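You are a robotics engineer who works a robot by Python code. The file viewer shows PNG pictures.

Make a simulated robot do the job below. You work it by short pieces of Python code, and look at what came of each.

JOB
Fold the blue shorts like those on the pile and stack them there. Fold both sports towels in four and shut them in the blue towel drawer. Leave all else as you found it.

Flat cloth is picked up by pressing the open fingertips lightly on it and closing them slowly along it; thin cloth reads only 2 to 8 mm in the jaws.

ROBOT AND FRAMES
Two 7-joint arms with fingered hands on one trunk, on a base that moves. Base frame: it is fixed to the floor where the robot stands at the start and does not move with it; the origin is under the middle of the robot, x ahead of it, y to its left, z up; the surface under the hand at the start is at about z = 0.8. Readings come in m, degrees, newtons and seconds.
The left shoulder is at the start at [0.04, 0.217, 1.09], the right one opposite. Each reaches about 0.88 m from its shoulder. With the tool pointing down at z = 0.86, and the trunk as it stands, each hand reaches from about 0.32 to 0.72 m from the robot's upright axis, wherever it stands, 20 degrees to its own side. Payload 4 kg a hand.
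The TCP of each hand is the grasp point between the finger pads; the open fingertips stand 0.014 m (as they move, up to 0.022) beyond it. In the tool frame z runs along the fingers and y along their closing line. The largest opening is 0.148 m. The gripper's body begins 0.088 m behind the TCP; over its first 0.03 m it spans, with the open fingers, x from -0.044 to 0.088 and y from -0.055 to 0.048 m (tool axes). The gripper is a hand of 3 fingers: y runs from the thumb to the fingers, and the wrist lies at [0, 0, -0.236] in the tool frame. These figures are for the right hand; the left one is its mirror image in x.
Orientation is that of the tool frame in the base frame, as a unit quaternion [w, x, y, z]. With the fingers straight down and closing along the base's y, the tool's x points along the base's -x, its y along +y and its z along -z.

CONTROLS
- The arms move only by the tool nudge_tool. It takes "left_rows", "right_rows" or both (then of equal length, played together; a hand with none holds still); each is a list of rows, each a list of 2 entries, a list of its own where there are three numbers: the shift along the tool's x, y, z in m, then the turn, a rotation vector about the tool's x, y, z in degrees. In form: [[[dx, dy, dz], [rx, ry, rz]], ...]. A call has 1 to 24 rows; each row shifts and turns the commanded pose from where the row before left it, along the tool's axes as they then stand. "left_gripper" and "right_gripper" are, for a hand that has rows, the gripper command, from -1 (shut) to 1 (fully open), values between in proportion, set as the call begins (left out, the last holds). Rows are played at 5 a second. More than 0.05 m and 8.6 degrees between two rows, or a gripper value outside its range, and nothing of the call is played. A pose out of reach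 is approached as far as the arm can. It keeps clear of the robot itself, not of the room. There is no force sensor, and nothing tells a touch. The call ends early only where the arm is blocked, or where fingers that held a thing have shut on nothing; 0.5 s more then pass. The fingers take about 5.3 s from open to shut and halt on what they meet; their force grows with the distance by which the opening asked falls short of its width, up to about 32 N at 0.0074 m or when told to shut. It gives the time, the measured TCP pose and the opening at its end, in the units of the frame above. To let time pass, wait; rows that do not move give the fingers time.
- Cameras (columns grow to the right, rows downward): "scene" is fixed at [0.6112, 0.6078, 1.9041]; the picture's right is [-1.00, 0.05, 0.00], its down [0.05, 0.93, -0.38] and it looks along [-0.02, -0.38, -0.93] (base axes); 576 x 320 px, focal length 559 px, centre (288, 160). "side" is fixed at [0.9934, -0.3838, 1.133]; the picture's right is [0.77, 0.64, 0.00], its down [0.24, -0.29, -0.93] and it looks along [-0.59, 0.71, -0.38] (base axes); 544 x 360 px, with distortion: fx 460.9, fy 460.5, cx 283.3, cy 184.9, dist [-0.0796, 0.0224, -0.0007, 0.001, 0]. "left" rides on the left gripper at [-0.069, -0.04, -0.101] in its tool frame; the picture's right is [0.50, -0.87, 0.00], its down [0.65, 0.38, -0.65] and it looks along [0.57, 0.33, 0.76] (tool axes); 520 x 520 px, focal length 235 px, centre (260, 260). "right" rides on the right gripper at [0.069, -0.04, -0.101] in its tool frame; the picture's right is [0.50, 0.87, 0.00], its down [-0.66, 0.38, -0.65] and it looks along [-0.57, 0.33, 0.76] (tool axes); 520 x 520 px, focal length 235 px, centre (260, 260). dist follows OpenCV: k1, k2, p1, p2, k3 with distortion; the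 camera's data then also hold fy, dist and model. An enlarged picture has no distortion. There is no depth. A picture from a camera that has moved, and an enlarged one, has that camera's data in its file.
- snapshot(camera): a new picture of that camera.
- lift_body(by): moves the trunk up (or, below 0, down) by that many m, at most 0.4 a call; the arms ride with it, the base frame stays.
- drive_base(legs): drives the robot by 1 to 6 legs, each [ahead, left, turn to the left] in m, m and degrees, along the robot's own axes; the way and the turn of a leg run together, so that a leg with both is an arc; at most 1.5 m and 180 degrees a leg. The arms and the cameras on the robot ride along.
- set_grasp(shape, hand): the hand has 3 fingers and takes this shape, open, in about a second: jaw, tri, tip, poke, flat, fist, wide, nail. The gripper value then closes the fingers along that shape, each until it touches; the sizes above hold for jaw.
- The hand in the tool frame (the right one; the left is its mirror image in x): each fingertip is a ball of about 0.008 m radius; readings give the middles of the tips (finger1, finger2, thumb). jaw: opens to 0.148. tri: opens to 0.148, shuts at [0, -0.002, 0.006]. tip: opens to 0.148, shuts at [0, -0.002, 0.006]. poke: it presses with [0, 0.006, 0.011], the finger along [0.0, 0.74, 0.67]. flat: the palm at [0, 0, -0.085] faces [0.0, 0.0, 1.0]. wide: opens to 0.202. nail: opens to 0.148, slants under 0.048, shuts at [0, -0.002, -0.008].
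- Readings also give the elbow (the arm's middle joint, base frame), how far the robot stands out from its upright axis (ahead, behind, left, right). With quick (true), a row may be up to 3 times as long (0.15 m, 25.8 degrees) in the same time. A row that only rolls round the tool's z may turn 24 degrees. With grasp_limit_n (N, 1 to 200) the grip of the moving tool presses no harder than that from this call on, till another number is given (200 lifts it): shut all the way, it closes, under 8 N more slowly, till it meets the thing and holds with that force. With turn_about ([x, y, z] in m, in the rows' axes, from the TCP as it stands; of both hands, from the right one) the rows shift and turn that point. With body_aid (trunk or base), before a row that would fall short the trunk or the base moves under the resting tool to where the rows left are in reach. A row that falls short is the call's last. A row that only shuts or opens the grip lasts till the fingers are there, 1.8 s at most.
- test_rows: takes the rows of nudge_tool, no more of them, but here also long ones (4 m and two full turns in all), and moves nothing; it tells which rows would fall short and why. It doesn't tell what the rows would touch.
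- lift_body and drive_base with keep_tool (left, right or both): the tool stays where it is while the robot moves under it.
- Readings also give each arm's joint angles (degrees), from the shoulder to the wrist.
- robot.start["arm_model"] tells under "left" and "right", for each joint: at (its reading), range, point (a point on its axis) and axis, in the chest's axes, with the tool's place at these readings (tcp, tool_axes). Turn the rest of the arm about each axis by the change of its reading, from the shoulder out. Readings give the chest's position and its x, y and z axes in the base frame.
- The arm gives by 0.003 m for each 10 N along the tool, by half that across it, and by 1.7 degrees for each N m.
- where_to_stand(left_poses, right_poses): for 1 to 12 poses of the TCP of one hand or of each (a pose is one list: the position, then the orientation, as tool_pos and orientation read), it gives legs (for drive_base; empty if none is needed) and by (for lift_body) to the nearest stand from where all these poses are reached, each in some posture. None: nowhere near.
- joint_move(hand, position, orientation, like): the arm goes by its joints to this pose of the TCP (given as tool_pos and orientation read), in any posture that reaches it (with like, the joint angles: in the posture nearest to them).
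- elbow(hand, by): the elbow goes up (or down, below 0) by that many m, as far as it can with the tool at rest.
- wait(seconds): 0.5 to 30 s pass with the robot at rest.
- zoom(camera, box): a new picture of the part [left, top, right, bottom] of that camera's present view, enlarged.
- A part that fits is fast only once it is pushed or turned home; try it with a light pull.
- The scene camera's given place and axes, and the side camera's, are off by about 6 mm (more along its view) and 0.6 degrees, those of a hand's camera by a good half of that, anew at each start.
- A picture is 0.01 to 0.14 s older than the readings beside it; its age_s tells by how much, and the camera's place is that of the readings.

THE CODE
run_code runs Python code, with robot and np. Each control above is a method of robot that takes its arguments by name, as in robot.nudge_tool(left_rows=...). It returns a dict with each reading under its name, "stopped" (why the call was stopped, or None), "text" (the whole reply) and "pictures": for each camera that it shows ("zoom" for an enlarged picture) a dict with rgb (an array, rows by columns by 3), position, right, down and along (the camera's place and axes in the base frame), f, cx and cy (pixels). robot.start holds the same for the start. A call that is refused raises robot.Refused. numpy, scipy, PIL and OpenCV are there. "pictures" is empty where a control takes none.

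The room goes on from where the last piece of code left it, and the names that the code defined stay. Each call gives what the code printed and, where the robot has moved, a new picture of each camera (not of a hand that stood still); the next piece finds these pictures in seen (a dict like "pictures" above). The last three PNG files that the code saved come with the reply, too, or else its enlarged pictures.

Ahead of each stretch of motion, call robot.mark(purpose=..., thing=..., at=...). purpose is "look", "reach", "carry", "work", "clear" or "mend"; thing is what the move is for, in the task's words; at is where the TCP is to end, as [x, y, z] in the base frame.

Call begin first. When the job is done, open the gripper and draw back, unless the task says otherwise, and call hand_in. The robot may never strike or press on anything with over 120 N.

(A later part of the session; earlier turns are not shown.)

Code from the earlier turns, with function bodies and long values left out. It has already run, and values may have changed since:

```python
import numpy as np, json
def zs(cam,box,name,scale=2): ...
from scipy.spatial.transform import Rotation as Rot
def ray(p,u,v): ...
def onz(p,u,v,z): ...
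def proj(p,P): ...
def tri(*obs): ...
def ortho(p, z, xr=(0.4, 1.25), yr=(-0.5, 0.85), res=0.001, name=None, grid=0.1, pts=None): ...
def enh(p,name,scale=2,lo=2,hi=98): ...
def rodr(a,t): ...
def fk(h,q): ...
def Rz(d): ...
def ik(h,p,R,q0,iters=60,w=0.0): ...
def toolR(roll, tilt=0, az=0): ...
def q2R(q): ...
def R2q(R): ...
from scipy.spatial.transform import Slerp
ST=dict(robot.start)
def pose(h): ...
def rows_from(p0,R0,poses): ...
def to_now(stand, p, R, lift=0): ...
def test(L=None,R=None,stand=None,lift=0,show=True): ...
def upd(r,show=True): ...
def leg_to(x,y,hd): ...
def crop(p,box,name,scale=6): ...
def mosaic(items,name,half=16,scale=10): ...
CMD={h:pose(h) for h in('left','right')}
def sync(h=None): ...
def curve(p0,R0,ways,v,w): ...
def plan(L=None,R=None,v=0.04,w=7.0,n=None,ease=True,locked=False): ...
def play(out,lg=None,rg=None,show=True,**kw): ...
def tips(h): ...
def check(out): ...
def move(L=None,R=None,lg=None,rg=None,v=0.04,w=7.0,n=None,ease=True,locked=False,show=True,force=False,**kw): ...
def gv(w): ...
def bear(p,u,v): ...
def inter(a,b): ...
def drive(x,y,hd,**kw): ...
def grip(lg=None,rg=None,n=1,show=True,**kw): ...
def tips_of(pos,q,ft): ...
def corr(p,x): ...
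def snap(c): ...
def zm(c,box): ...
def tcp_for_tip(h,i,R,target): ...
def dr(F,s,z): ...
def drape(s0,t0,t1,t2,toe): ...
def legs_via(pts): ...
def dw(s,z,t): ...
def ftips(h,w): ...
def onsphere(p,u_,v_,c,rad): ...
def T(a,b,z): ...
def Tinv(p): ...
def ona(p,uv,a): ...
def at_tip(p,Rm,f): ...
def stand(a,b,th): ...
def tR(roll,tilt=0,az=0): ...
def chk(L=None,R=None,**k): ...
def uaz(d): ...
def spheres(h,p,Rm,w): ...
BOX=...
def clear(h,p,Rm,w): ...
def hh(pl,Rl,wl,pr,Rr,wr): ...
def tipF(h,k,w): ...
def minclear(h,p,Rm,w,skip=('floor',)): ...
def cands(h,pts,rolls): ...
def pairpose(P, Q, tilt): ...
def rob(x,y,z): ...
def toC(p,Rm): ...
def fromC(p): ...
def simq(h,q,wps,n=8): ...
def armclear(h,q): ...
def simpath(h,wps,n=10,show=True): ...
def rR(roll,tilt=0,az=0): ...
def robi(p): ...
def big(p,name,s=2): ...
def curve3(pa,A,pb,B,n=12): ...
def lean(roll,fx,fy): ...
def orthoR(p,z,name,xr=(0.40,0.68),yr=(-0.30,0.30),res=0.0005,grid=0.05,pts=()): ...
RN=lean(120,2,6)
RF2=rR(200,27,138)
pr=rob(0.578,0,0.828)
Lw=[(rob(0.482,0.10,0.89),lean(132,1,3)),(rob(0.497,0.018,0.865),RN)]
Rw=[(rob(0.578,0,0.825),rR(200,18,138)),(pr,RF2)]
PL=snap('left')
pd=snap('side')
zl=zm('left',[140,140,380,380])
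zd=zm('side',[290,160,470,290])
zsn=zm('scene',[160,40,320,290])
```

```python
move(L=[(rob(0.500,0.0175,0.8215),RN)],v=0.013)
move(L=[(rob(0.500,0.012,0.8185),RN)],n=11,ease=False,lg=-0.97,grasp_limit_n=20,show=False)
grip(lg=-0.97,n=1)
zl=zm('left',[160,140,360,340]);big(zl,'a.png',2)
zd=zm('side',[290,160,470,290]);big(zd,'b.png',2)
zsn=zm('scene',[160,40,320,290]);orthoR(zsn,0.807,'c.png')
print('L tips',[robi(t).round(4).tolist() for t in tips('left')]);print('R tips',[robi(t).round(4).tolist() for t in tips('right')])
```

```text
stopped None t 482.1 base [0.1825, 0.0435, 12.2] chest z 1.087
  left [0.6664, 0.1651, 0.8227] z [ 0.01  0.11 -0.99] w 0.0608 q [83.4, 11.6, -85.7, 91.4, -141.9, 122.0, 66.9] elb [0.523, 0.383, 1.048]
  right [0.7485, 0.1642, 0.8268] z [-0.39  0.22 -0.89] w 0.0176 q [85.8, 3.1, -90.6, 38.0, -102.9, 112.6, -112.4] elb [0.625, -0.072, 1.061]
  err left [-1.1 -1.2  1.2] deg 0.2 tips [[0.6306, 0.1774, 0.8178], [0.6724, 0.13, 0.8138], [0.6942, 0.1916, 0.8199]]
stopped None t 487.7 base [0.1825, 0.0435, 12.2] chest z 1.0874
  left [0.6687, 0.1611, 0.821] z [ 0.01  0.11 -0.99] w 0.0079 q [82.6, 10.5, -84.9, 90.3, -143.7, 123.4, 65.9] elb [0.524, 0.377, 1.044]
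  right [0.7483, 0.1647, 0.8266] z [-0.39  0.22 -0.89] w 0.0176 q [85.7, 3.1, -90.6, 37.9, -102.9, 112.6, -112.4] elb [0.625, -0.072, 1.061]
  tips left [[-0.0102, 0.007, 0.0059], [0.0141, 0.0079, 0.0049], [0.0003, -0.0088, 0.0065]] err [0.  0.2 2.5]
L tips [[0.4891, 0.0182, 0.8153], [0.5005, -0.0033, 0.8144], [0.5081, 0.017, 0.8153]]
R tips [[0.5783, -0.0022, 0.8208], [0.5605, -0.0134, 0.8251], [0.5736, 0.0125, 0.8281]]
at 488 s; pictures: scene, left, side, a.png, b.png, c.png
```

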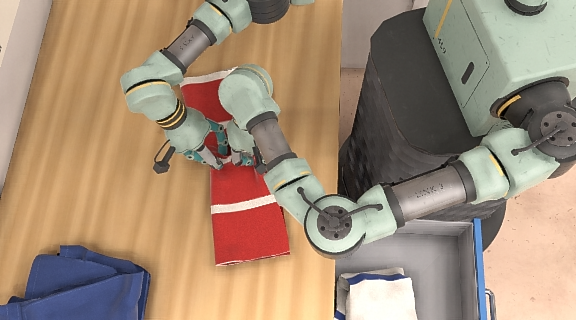

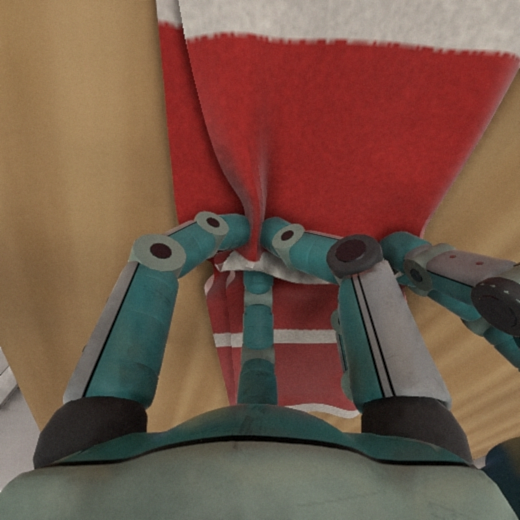

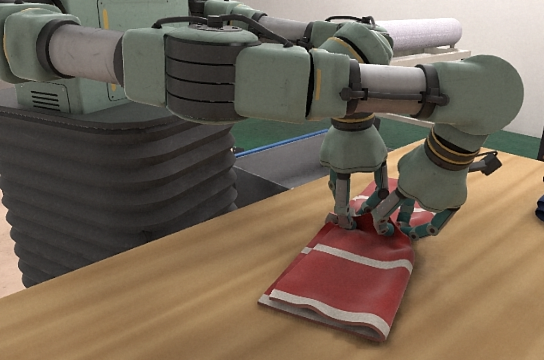

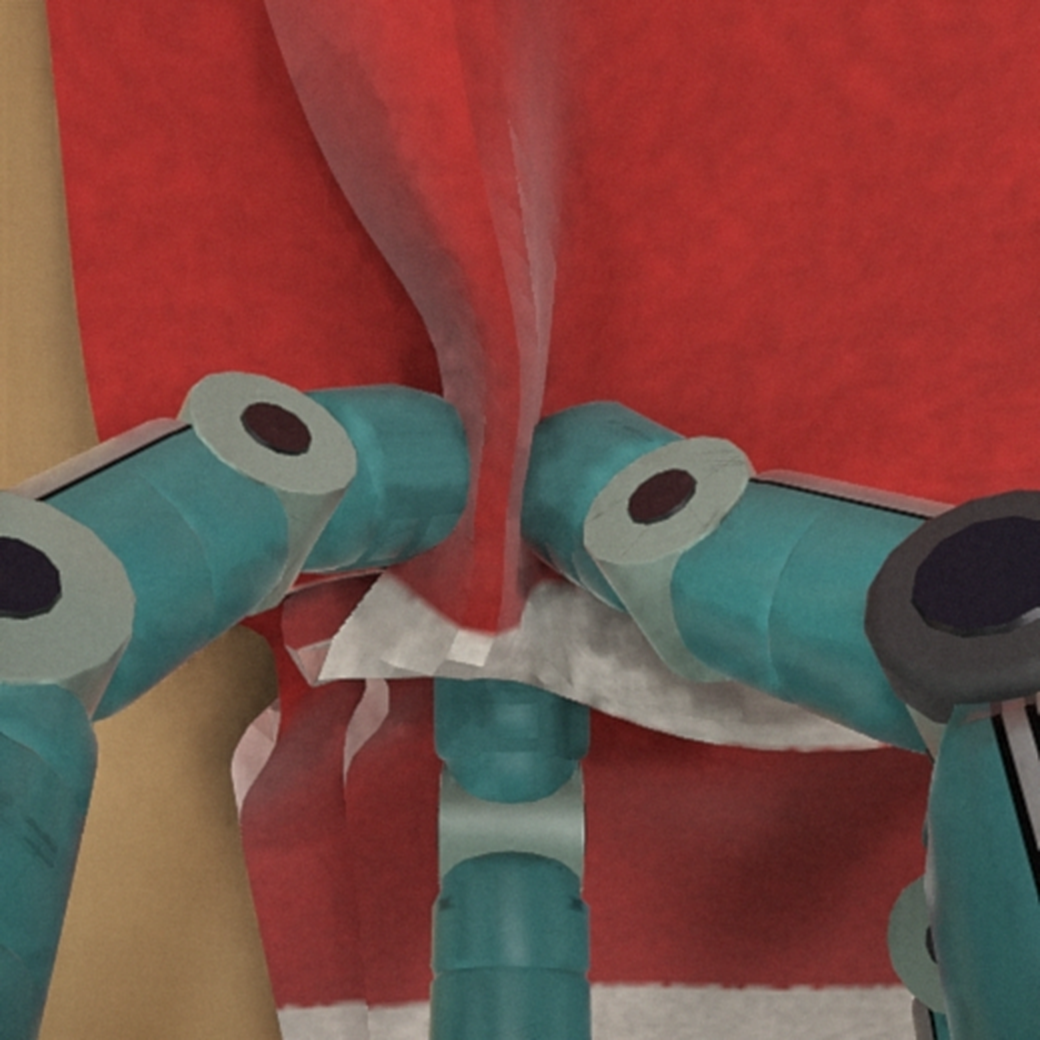

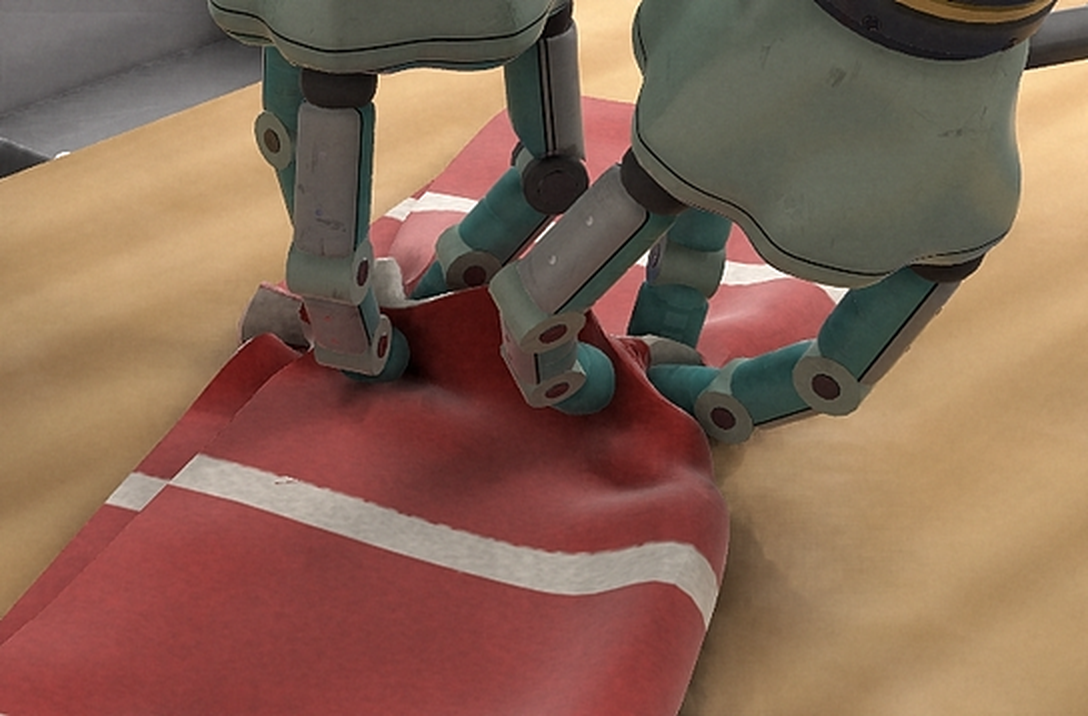

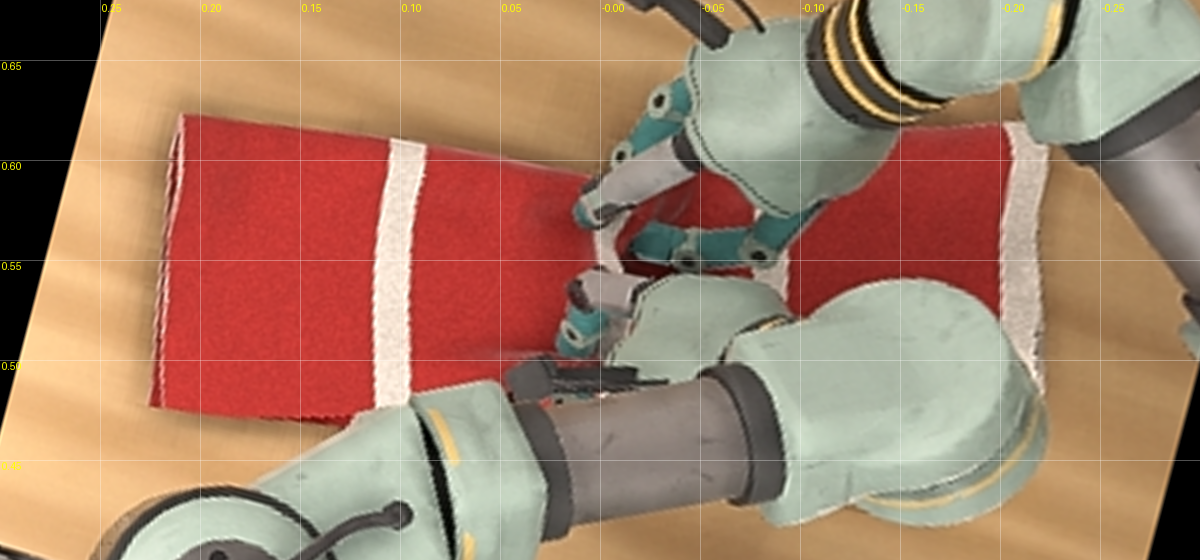

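```python
robot.mark(purpose='work',thing='red sports towel (second fold: lift by the middle)',at=rob(0.52,0.0,1.09).tolist())
Lw=[(rob(0.497,0.012,0.885),lean(120,5,6))];Rw=[(rob(0.575,0.0,0.889),rR(200,25,138))]
print(hh(*Lw[0],0.008,*Rw[0],0.016),simpath('left',Lw),simpath('right',Rw))
move(Lw,Rw,locked=True,v=0.015)
zl=zm('left',[120,100,400,380]);big(zl,'a.png',2)
zd=zm('side',[260,130,470,330]);big(zd,'b.png',2)
zr=zm('right',[60,60,460,460]);big(zr,'c.png',2)
```

```text
left [89.0, 11.0, -83.0, 93.0, -142.0, 127.0, 66.0] 0.0001 elbow [0.013, 0.383, 1.086]
  min clear {'table': 0.177, 'front': 0.291, 'near': 0.227, 'far': 0.318, 'wall': 0.644}
   right [92.0, 4.0, -91.0, 41.0, -103.0, 117.0, -111.0] 0.0001 elbow [0.161, -0.06, 1.098]
  min clear {'table': 0.185, 'front': 0.528, 'near': 0.355, 'far': 0.576, 'wall': 0.404}
(0.019, 'kn', 'dip') 0.177 0.185
stopped None t 489.6 base [0.1825, 0.0435, 12.2] chest z 1.0874
  left [0.6653, 0.1594, 0.8833] z [ 0.05  0.12 -0.99] w 0.0079 q [89.6, 11.1, -83.5, 93.9, -140.9, 127.3, 66.4] elb [0.526, 0.38, 1.089]
  right [0.7455, 0.1634, 0.8885] z [-0.37  0.21 -0.91] w 0.0176 q [91.9, 5.3, -90.6, 44.6, -102.4, 115.9, -108.4] elb [0.629, -0.086, 1.1]
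  err left [-0.4 -0.9 -1.7] deg 0.6 tips [[0.6536, 0.163, 0.8771], [0.6682, 0.1451, 0.8763], [0.6724, 0.1658, 0.8779]]
  err right [ 1.  -1.6 -0.5] deg 0.4 tips [[0.7456, 0.1621, 0.8828], [0.7305, 0.1475, 0.8868], [0.7376, 0.1756, 0.8897]]
at 490 s; pictures: scene, right, left, side, a.png, b.png, c.png
```

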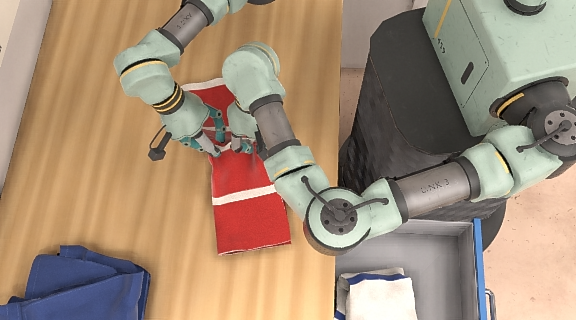

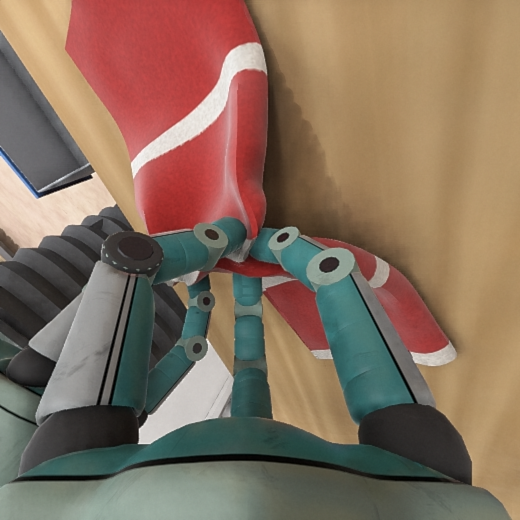

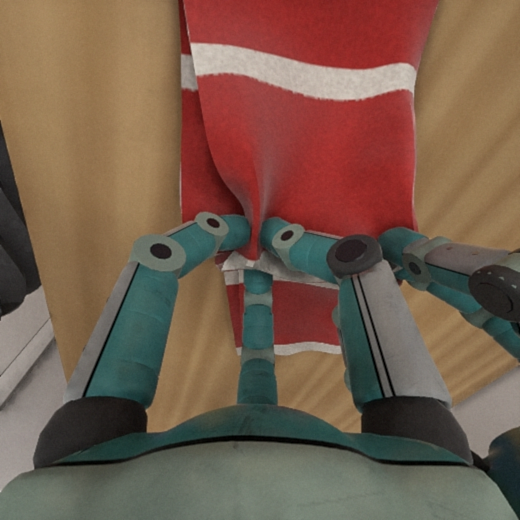

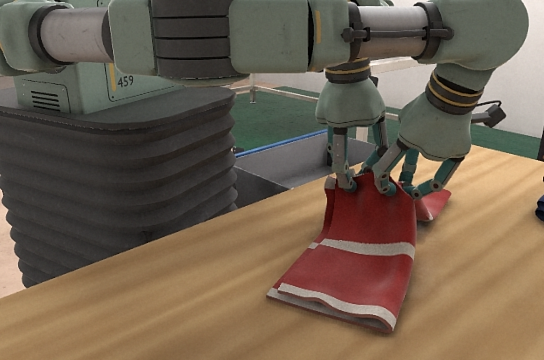

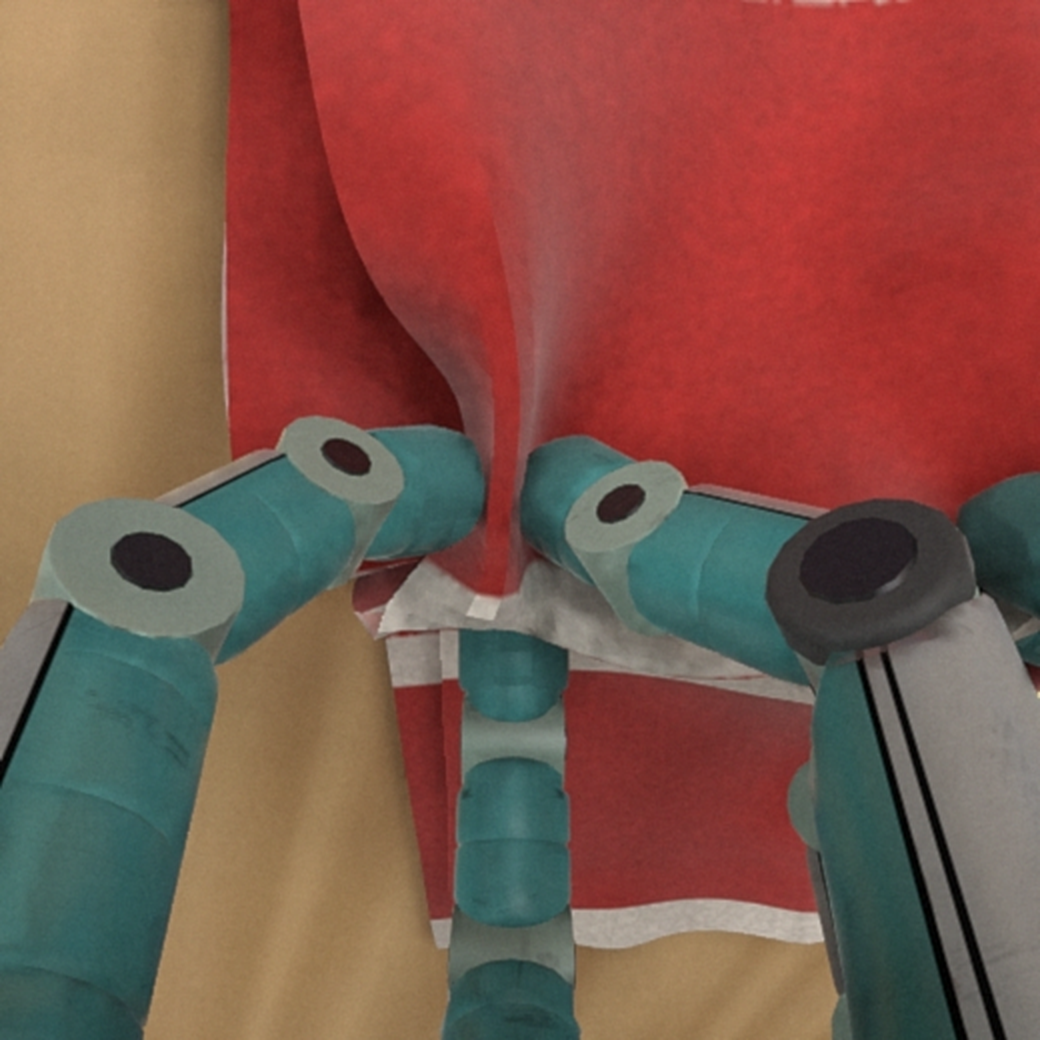

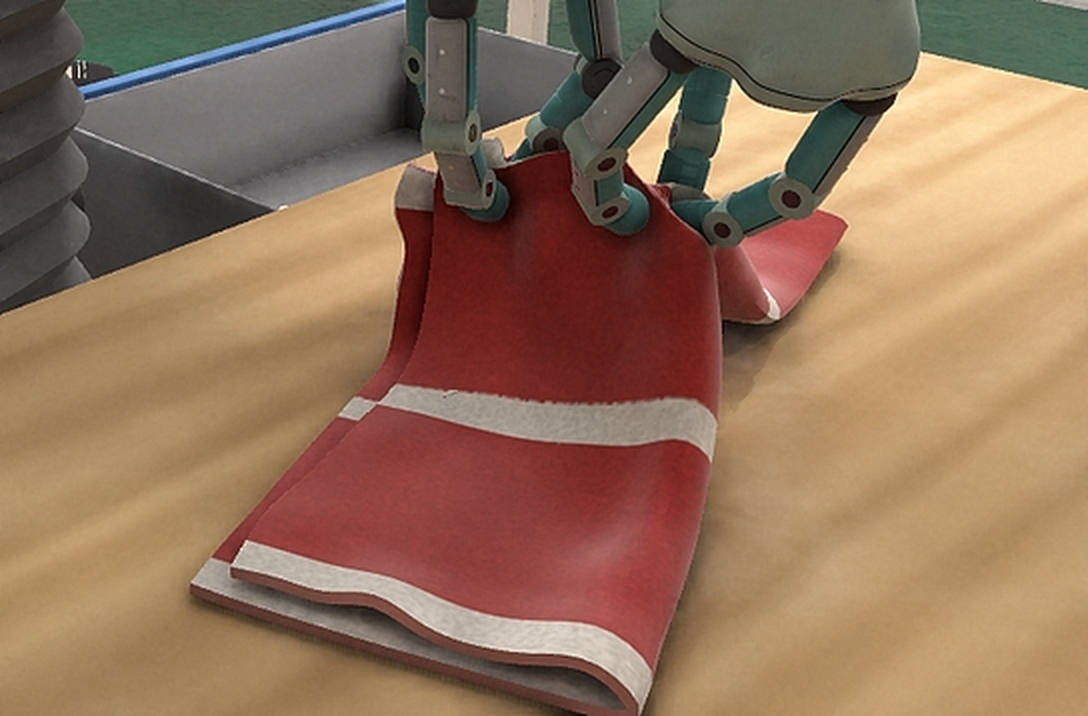

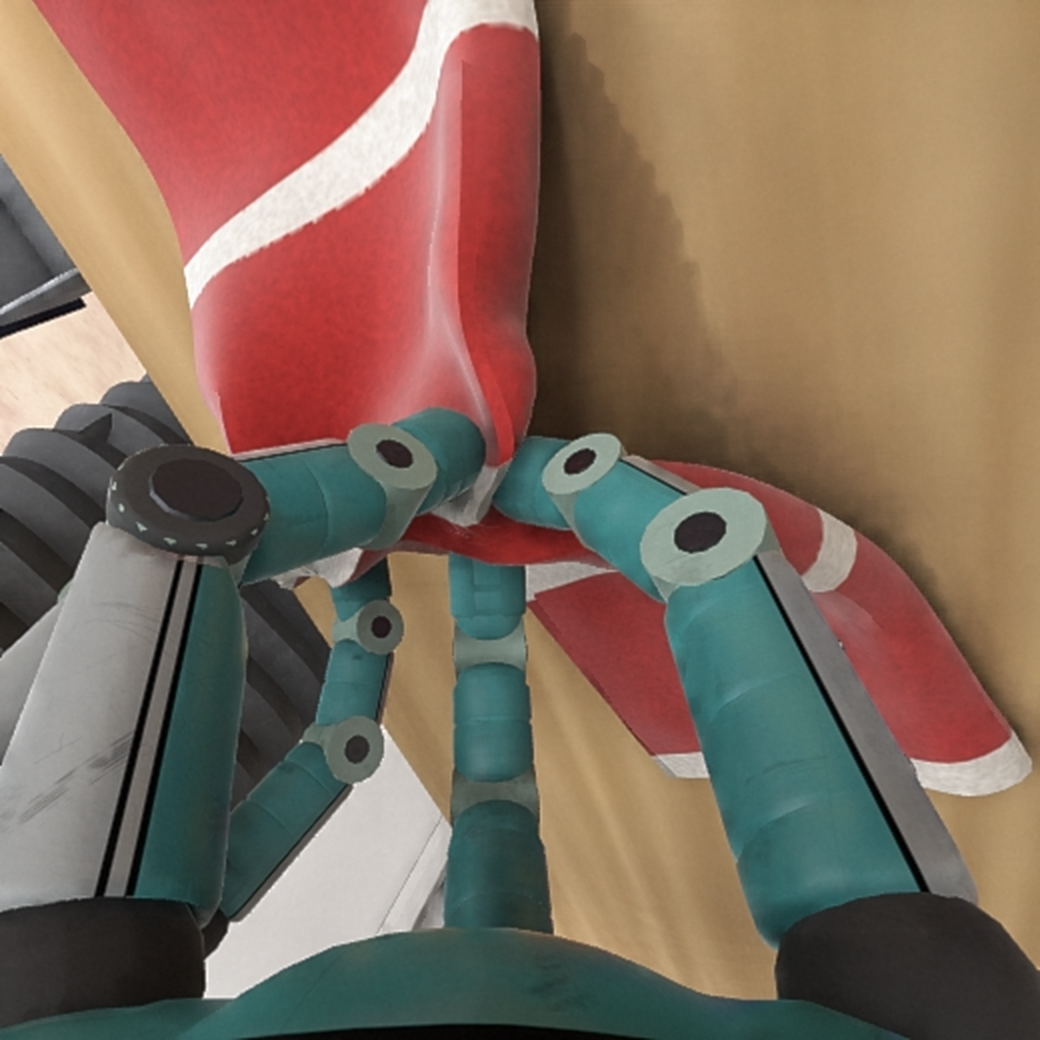

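```python
SD=stand(-0.31,-0.04,76)
def from_now(S,p):
    bx,by,bh=ST['robot x, y, heading'];return Rz(S[2]-bh)@(np.array(p)-[bx,by,0])+[S[0],S[1],0]
def armclearS(h,q,S):
    pp,RR,pts,axs=fk(h,q);f=lambda x:Tinv(from_now(S,fromC(x)));P_=[f(x) for x in pts];W=f(pp-0.236*RR[:,2])
    Sp=[(P_[3],0.068),(P_[4],0.05),((P_[4]+W)/2,0.04),(W,0.06),((P_[2]+P_[3])/2,0.045)]
    return min(min(float(np.linalg.norm(c-np.clip(c,lo,hi))-r_) for c,r_ in Sp) for b,(lo,hi) in BOX.items() if b!='floor'),Sp
def tl(roll,fa,fb):
    return tR(roll,np.hypot(fa,fb),np.degrees(np.arctan2(fb,fa)))
def run(h,q,p_,R_,wps,n=6):
    em=0;Q=[]
    for p2,R2 in wps:
        sl=Slerp([0,1],Rot.from_matrix([R_,R2]))
        for s in np.linspace(0,1,n+1)[1:]:
            q,e=ik(h,*toC(p_+(p2-p_)*s,sl(s).as_matrix()),q);em=max(em,e)
        Q.append(q);p_,R_=p2,R2
    return Q,em
def evalD(aL,oL,oR,bend=0.355,zend=0.72,show=False):
    dp=[(0.47,1.08),(0.60,0.95),(0.50,0.82),(0.40,0.74),(bend,zend)]
    res={};SP={}
    for h,a,db,o,pre in(('left',aL,0.006,oL,(rob(0.47,0.012,1.05),lean(120,12,6))),('right',aL+0.078,-0.006,oR,(rob(0.548,0,1.054),rR(200,18,138)))):
        W=[(T(a,b+db,z),tl(*o)) for b,z in dp]
        Q,em=run(h,np.array(ST[h+'_joint angles']),*CMD[h],[pre]+[to_now(SD,*w_) for w_ in W])
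        ac=[armclearS(h,q,SD) for q in Q[1:]];SP[h]=[x[1] for x in ac]
        res[h]=(round(float(em),4),round(min(x[0] for x in ac),3),min(minclear(h,*w_,0.012) for w_ in W),minclear(h,*W[-1],0.04))
        res[h+'W']=W
        if show: print(h,[q.round(0).tolist() for q in Q],clear(h,*W[-1],0.04))
    aa=min(np.linalg.norm(c-d)-r1-r2 for A_,B_ in zip(SP['left'],SP['right']) for c,r1 in A_ for d,r2 in B_)
    return res['left'],res['right'],hh(*res['leftW'][-1],0.008,*res['rightW'][-1],0.016)[0],hh(*res['leftW'][-1],0.04,*res['rightW'][-1],0.04)[0],round(float(aa),3)
for aL in (-0.165,-0.19,-0.215):
  for oL,oR in [((120,25,12),(200,0,15)),((120,15,12),(200,-10,15)),((120,5,12),(200,-20,15)),((125,15,20),(200,-10,20))]:
    print(aL,oL,oR,evalD(aL,oL,oR))
```

```text
-0.165 (120, 25, 12) (200, 0, 15) ((0.0005, 0.097, 0.016, 0.009), (0.0003, 0.112, 0.013, 0.008), 0.02, 0.014, 0.06)
-0.165 (120, 15, 12) (200, -10, 15) ((0.0003, 0.119, 0.016, 0.009), (0.0003, 0.092, 0.011, 0.007), 0.018, 0.011, 0.061)
-0.165 (120, 5, 12) (200, -20, 15) ((0.0003, 0.126, 0.016, 0.009), (0.0003, 0.074, -0.005, -0.005), 0.019, 0.011, 0.06)
-0.165 (125, 15, 20) (200, -10, 20) ((0.0003, 0.107, 0.008, 0.007), (0.0003, 0.086, 0.011, 0.006), 0.021, 0.013, 0.058)
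-0.19 (120, 25, 12) (200, 0, 15) ((0.0011, 0.096, 0.011, 0.009), (0.0003, 0.111, 0.013, 0.008), 0.02, 0.014, 0.06)
-0.19 (120, 15, 12) (200, -10, 15) ((0.0003, 0.113, 0.016, 0.009), (0.0003, 0.089, 0.013, 0.007), 0.018, 0.011, 0.061)
-0.19 (120, 5, 12) (200, -20, 15) ((0.0003, 0.126, 0.016, 0.009), (0.0003, 0.07, 0.004, 0.004), 0.019, 0.011, 0.06)
-0.19 (125, 15, 20) (200, -10, 20) ((0.0004, 0.104, 0.008, 0.007), (0.0003, 0.083, 0.011, 0.006), 0.021, 0.013, 0.058)
-0.215 (120, 25, 12) (200, 0, 15) ((0.0023, 0.096, -0.002, -0.002), (0.0003, 0.111, 0.013, 0.008), 0.02, 0.014, 0.06)
-0.215 (120, 15, 12) (200, -10, 15) ((0.0002, 0.11, 0.007, 0.001), (0.0003, 0.087, 0.013, 0.007), 0.018, 0.011, 0.061)
-0.215 (120, 5, 12) (200, -20, 15) ((0.0003, 0.123, 0.012, 0.006), (0.0003, 0.065, 0.012, 0.007), 0.019, 0.011, 0.06)
-0.215 (125, 15, 20) (200, -10, 20) ((0.0021, 0.101, 0.005, -0.001), (0.0003, 0.081, 0.011, 0.006), 0.021, 0.013, 0.058)
at 490 s; pictures: none, as the robot has not moved
```

```python
Lw=[(rob(0.494,0.012,0.98),lean(120,10,8)),(rob(0.48,0.012,1.07),lean(120,15,10))]
Rw=[(rob(0.572,0.0,0.983),lean(200,-14,14)),(rob(0.558,0,1.072),lean(200,-10,12))]
print([hh(*a,0.008,*b,0.016) for a,b in zip(Lw,Rw)],simpath('left',Lw),simpath('right',Rw))
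move(Lw,Rw,locked=True,v=0.02)
zd=zm('side',[200,20,500,290]);big(zd,'b.png',2)
PL=snap('left');PR=snap('right');big(PL,'a.png');big(PR,'c.png')
```

```text
left [101.0, 10.0, -83.0, 94.0, -138.0, 133.0, 64.0] 0.0002 elbow [0.009, 0.376, 1.163]
   left [113.0, 9.0, -82.0, 93.0, -135.0, 139.0, 60.0] 0.0002 elbow [-0.01, 0.361, 1.236]
  min clear {'table': 0.227, 'front': 0.32, 'near': 0.276, 'far': 0.354, 'wall': 0.611}
   right [102.0, 4.0, -92.0, 46.0, -103.0, 122.0, -107.0] 0.0002 elbow [0.157, -0.068, 1.162]
   right [112.0, 4.0, -93.0, 46.0, -103.0, 129.0, -109.0] 0.0001 elbow [0.138, -0.069, 1.223]
  min clear {'table': 0.237, 'front': 0.551, 'near': 0.397, 'far': 0.603, 'wall': 0.396}
[(0.017, 'kn', 'kn'), (0.018, 'kn', 'kn')] 0.227 0.237
stopped None t 493.0 base [0.1825, 0.0435, 12.2] chest z 1.0874
  left [0.6491, 0.1559, 1.0685] z [ 0.21  0.23 -0.95] w 0.0079 q [114.3, 8.7, -83.2, 92.9, -133.4, 137.5, 61.7] elb [0.497, 0.359, 1.242]
  right [0.7282, 0.161, 1.0708] z [-0.21  0.16 -0.96] w 0.0176 q [112.4, 4.8, -93.2, 48.3, -101.9, 127.2, -106.6] elb [0.602, -0.089, 1.227]
  err left [-0.  -0.8 -1.5] deg 0.4 tips [[0.6385, 0.1603, 1.061], [0.6538, 0.1425, 1.0623], [0.6569, 0.1627, 1.065]]
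  err right [ 0.3 -0.4 -1.2] deg 0.2 tips [[0.7294, 0.1599, 1.0641], [0.7133, 0.1452, 1.0675], [0.7205, 0.1734, 1.07]]
at 494 s; pictures: scene, right, left, side, b.png, a.png, c.png
```

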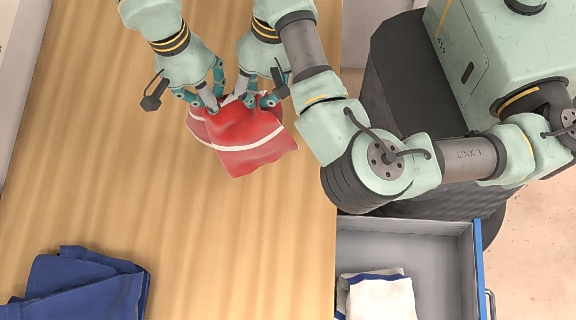

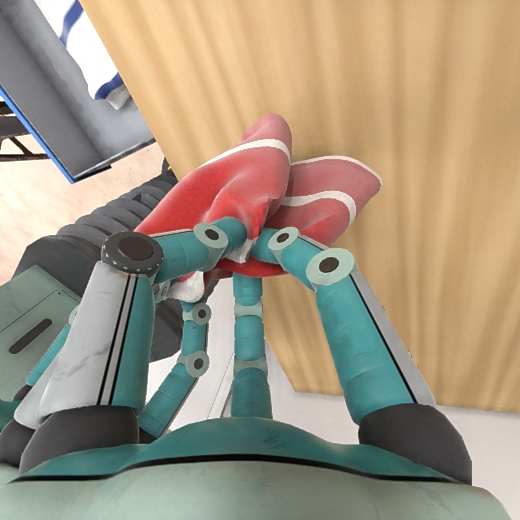

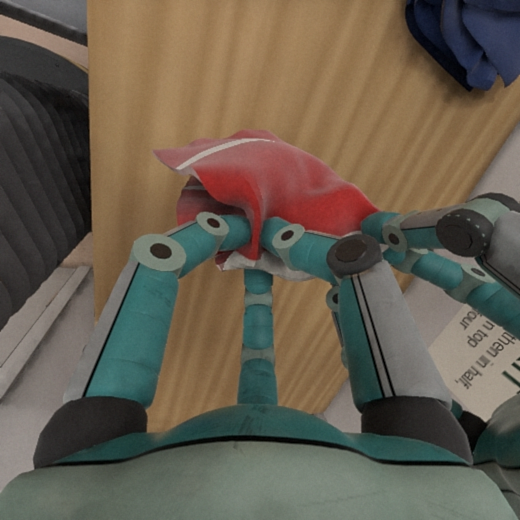

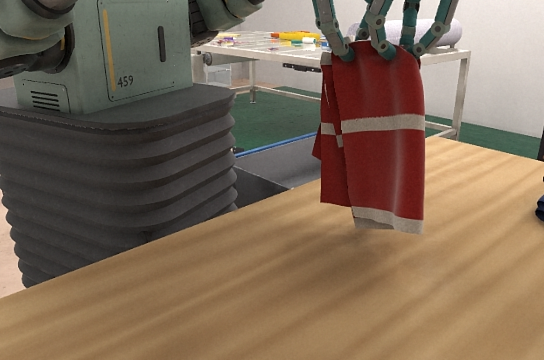

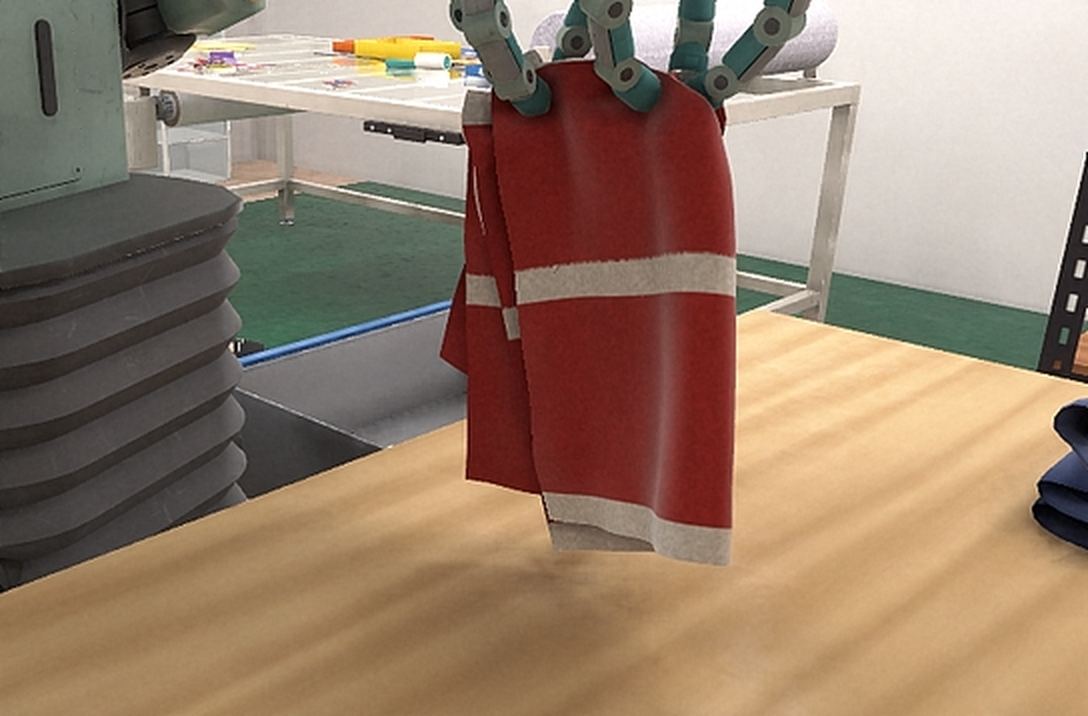

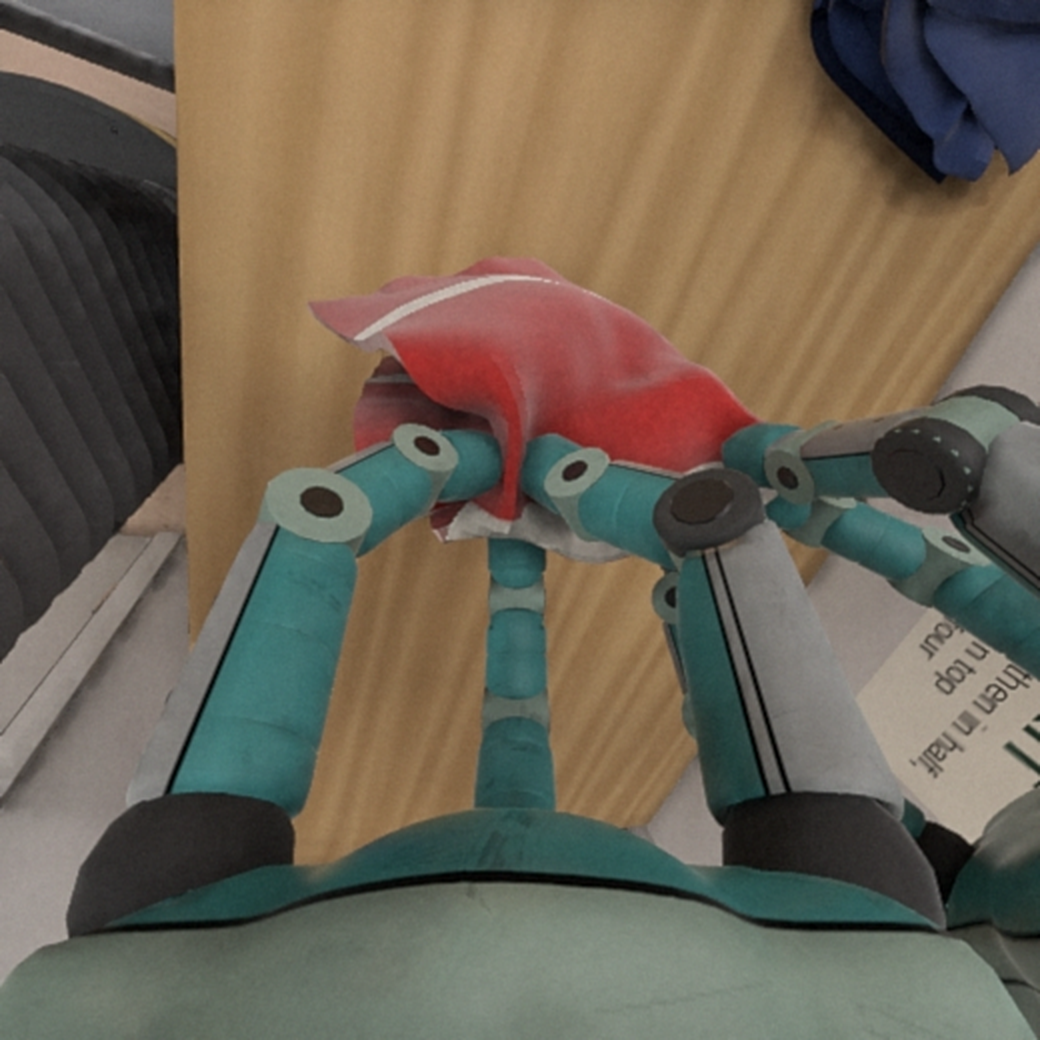

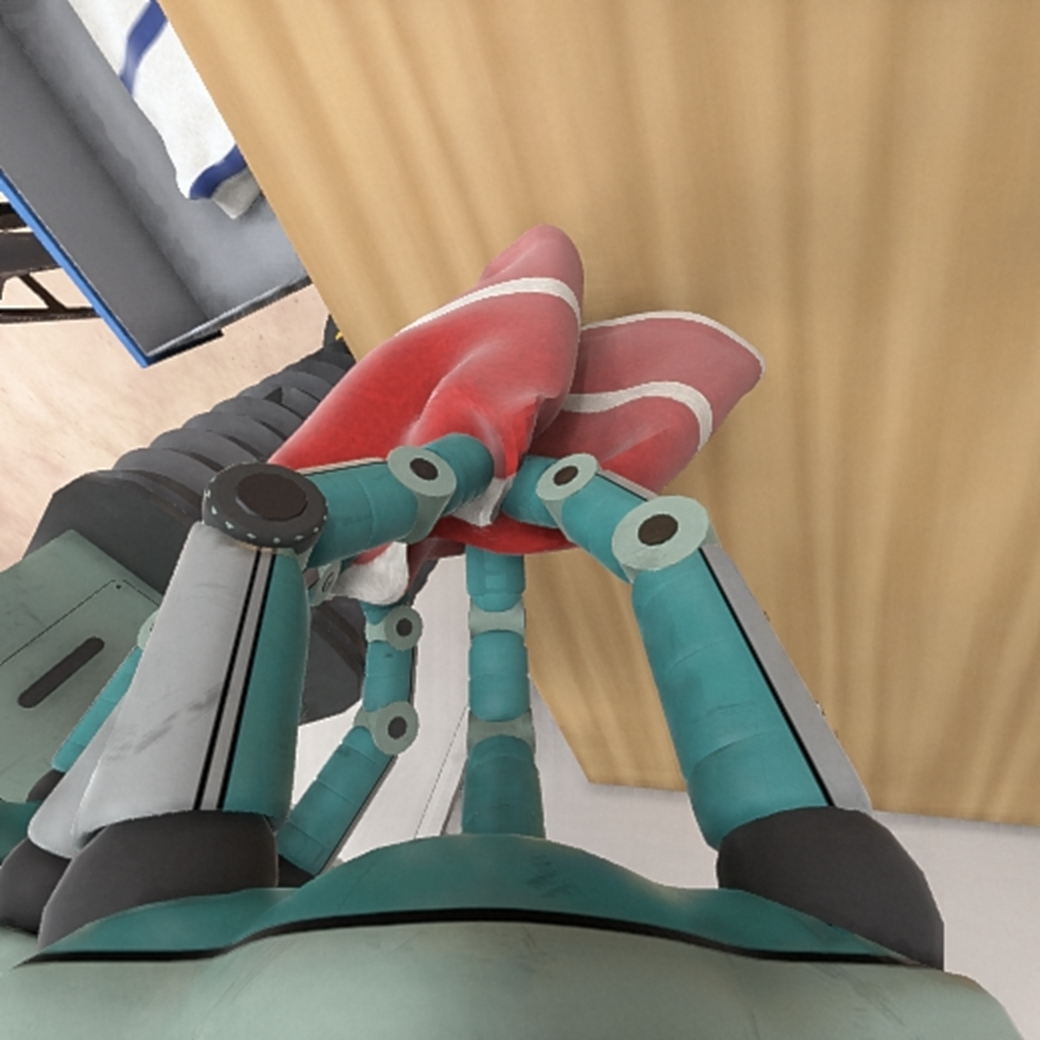

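```python
zsn=zm('scene',[160,70,320,200]);big(zsn,'a.png',2)
zl=zm('left',[130,110,290,270]);big(zl,'b.png',2)
ps=snap('scene')
for nme,obs in [('white fold corner',[(zd,728/2,565/2),(PR,765/2,368/2)]),('red outer open',[(zd,441/2,358/2),(PL,310/2,303/2),(ps,299,148)]),('red fold corner',[(PR,545/2,226/2),(ps,234,178)]),('red inner open',[(zd,467/2,478/2),(PL,385/2,358/2)]),('white fold stripe',[(zd,735/2,275/2),(PR,705/2,440/2)])]:
    X,r_=tri(*obs);print(nme,robi(X).round(3),np.round(r_,4))
for u,v in [(543,497),(552,548),(467,478)]:
    print(u,v,[robi(onz(zd,u/2,v/2,z)).round(3).tolist() for z in (0.84,0.85,0.86,0.87)])
```

```text
white fold corner [ 0.616 -0.082  0.867] [0.0011 0.0011]
red outer open [0.413 0.047 0.897] [0.0011 0.0023 0.0012]
red fold corner [0.549 0.058 0.853] [0.0008 0.0008]
red inner open [0.447 0.007 0.839] [0.0011 0.0011]
white fold stripe [ 0.594 -0.046  0.994] [0.0032 0.0032]
543 497 [[0.497, 0.003, 0.84], [0.504, -0.018, 0.85], [0.511, -0.038, 0.86], [0.518, -0.059, 0.87]]
552 548 [[0.523, -0.054, 0.84], [0.529, -0.073, 0.85], [0.535, -0.091, 0.86], [0.541, -0.11, 0.87]]
467 478 [[0.449, 0.006, 0.84], [0.457, -0.015, 0.85], [0.466, -0.035, 0.86], [0.474, -0.056, 0.87]]
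at 495 s; pictures: a.png, b.png
```

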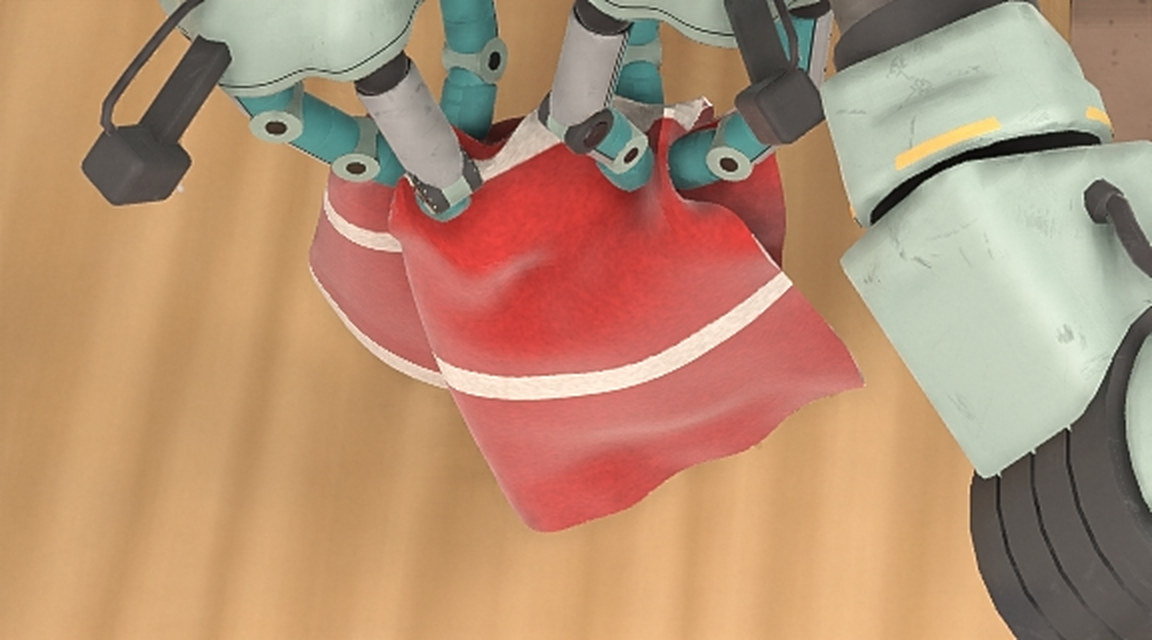

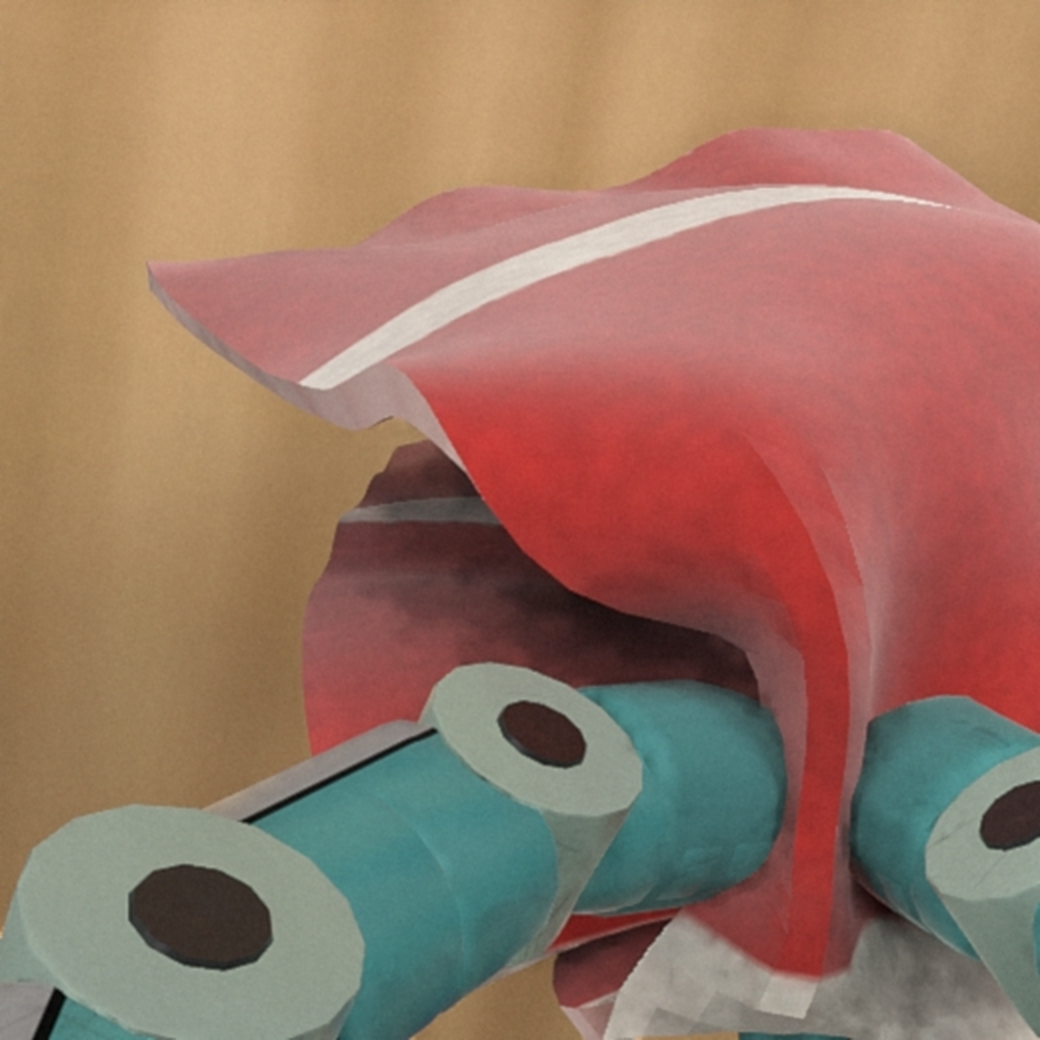

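```python
Lw=[(rob(0.472,0.012,1.07),lean(120,26,4))];Rw=[(rob(0.543,0,1.107),lean(200,-2,18))]
print([hh(*a,0.008,*b,0.016) for a,b in zip(Lw,Rw)],simpath('left',Lw),simpath('right',Rw))
assert hh(*Lw[0],0.008,*Rw[0],0.016)[0]>0.006
robot.mark(purpose='work',thing='red sports towel (square the hanging halves)',at=Rw[0][0].tolist())
move(Lw,Rw,locked=True,v=0.01,w=3)
zd=zm('side',[200,0,500,270]);big(zd,'b.png',2)
PL=snap('left');PR=snap('right');big(PR,'c.png')
zsn=zm('scene',[160,70,320,200]);big(zsn,'a.png',2)
```

```text
left [111.0, 13.0, -78.0, 107.0, -141.0, 134.0, 73.0] 0.0003 elbow [-0.018, 0.387, 1.225]
  min clear {'table': 0.351, 'front': 0.388, 'near': 0.368, 'far': 0.459, 'wall': 0.612}
   right [113.0, 12.0, -84.0, 63.0, -102.0, 118.0, -92.0] 0.0001 elbow [0.148, -0.124, 1.231]
  min clear {'table': 0.332, 'front': 0.594, 'near': 0.514, 'far': 0.703, 'wall': 0.362}
[(0.021, 'kn', 'dip')] 0.351 0.332
stopped None t 496.3 base [0.1825, 0.0435, 12.2] chest z 1.087
  left [0.6415, 0.1537, 1.0694] z [ 0.41  0.16 -0.9 ] w 0.0079 q [111.8, 12.7, -78.1, 107.2, -140.3, 134.0, 73.4] elb [0.495, 0.385, 1.228]
  right [0.7131, 0.1579, 1.1052] z [-0.1   0.29 -0.95] w 0.0173 q [112.0, 12.9, -81.6, 64.8, -104.3, 119.1, -91.5] elb [0.609, -0.14, 1.228]
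  err left [ 0.2 -1.3 -0.6] deg 0.2 tips [[0.6329, 0.1579, 1.0596], [0.647, 0.1399, 1.0638], [0.6501, 0.1601, 1.0672]]
  err right [-0.1 -0.3 -1.8] deg 0.3 tips [[0.715, 0.1576, 1.0986], [0.6972, 0.1427, 1.1004], [0.7057, 0.1705, 1.1052]]
at 497 s; pictures: scene, right, left, side, b.png, c.png, a.png
```

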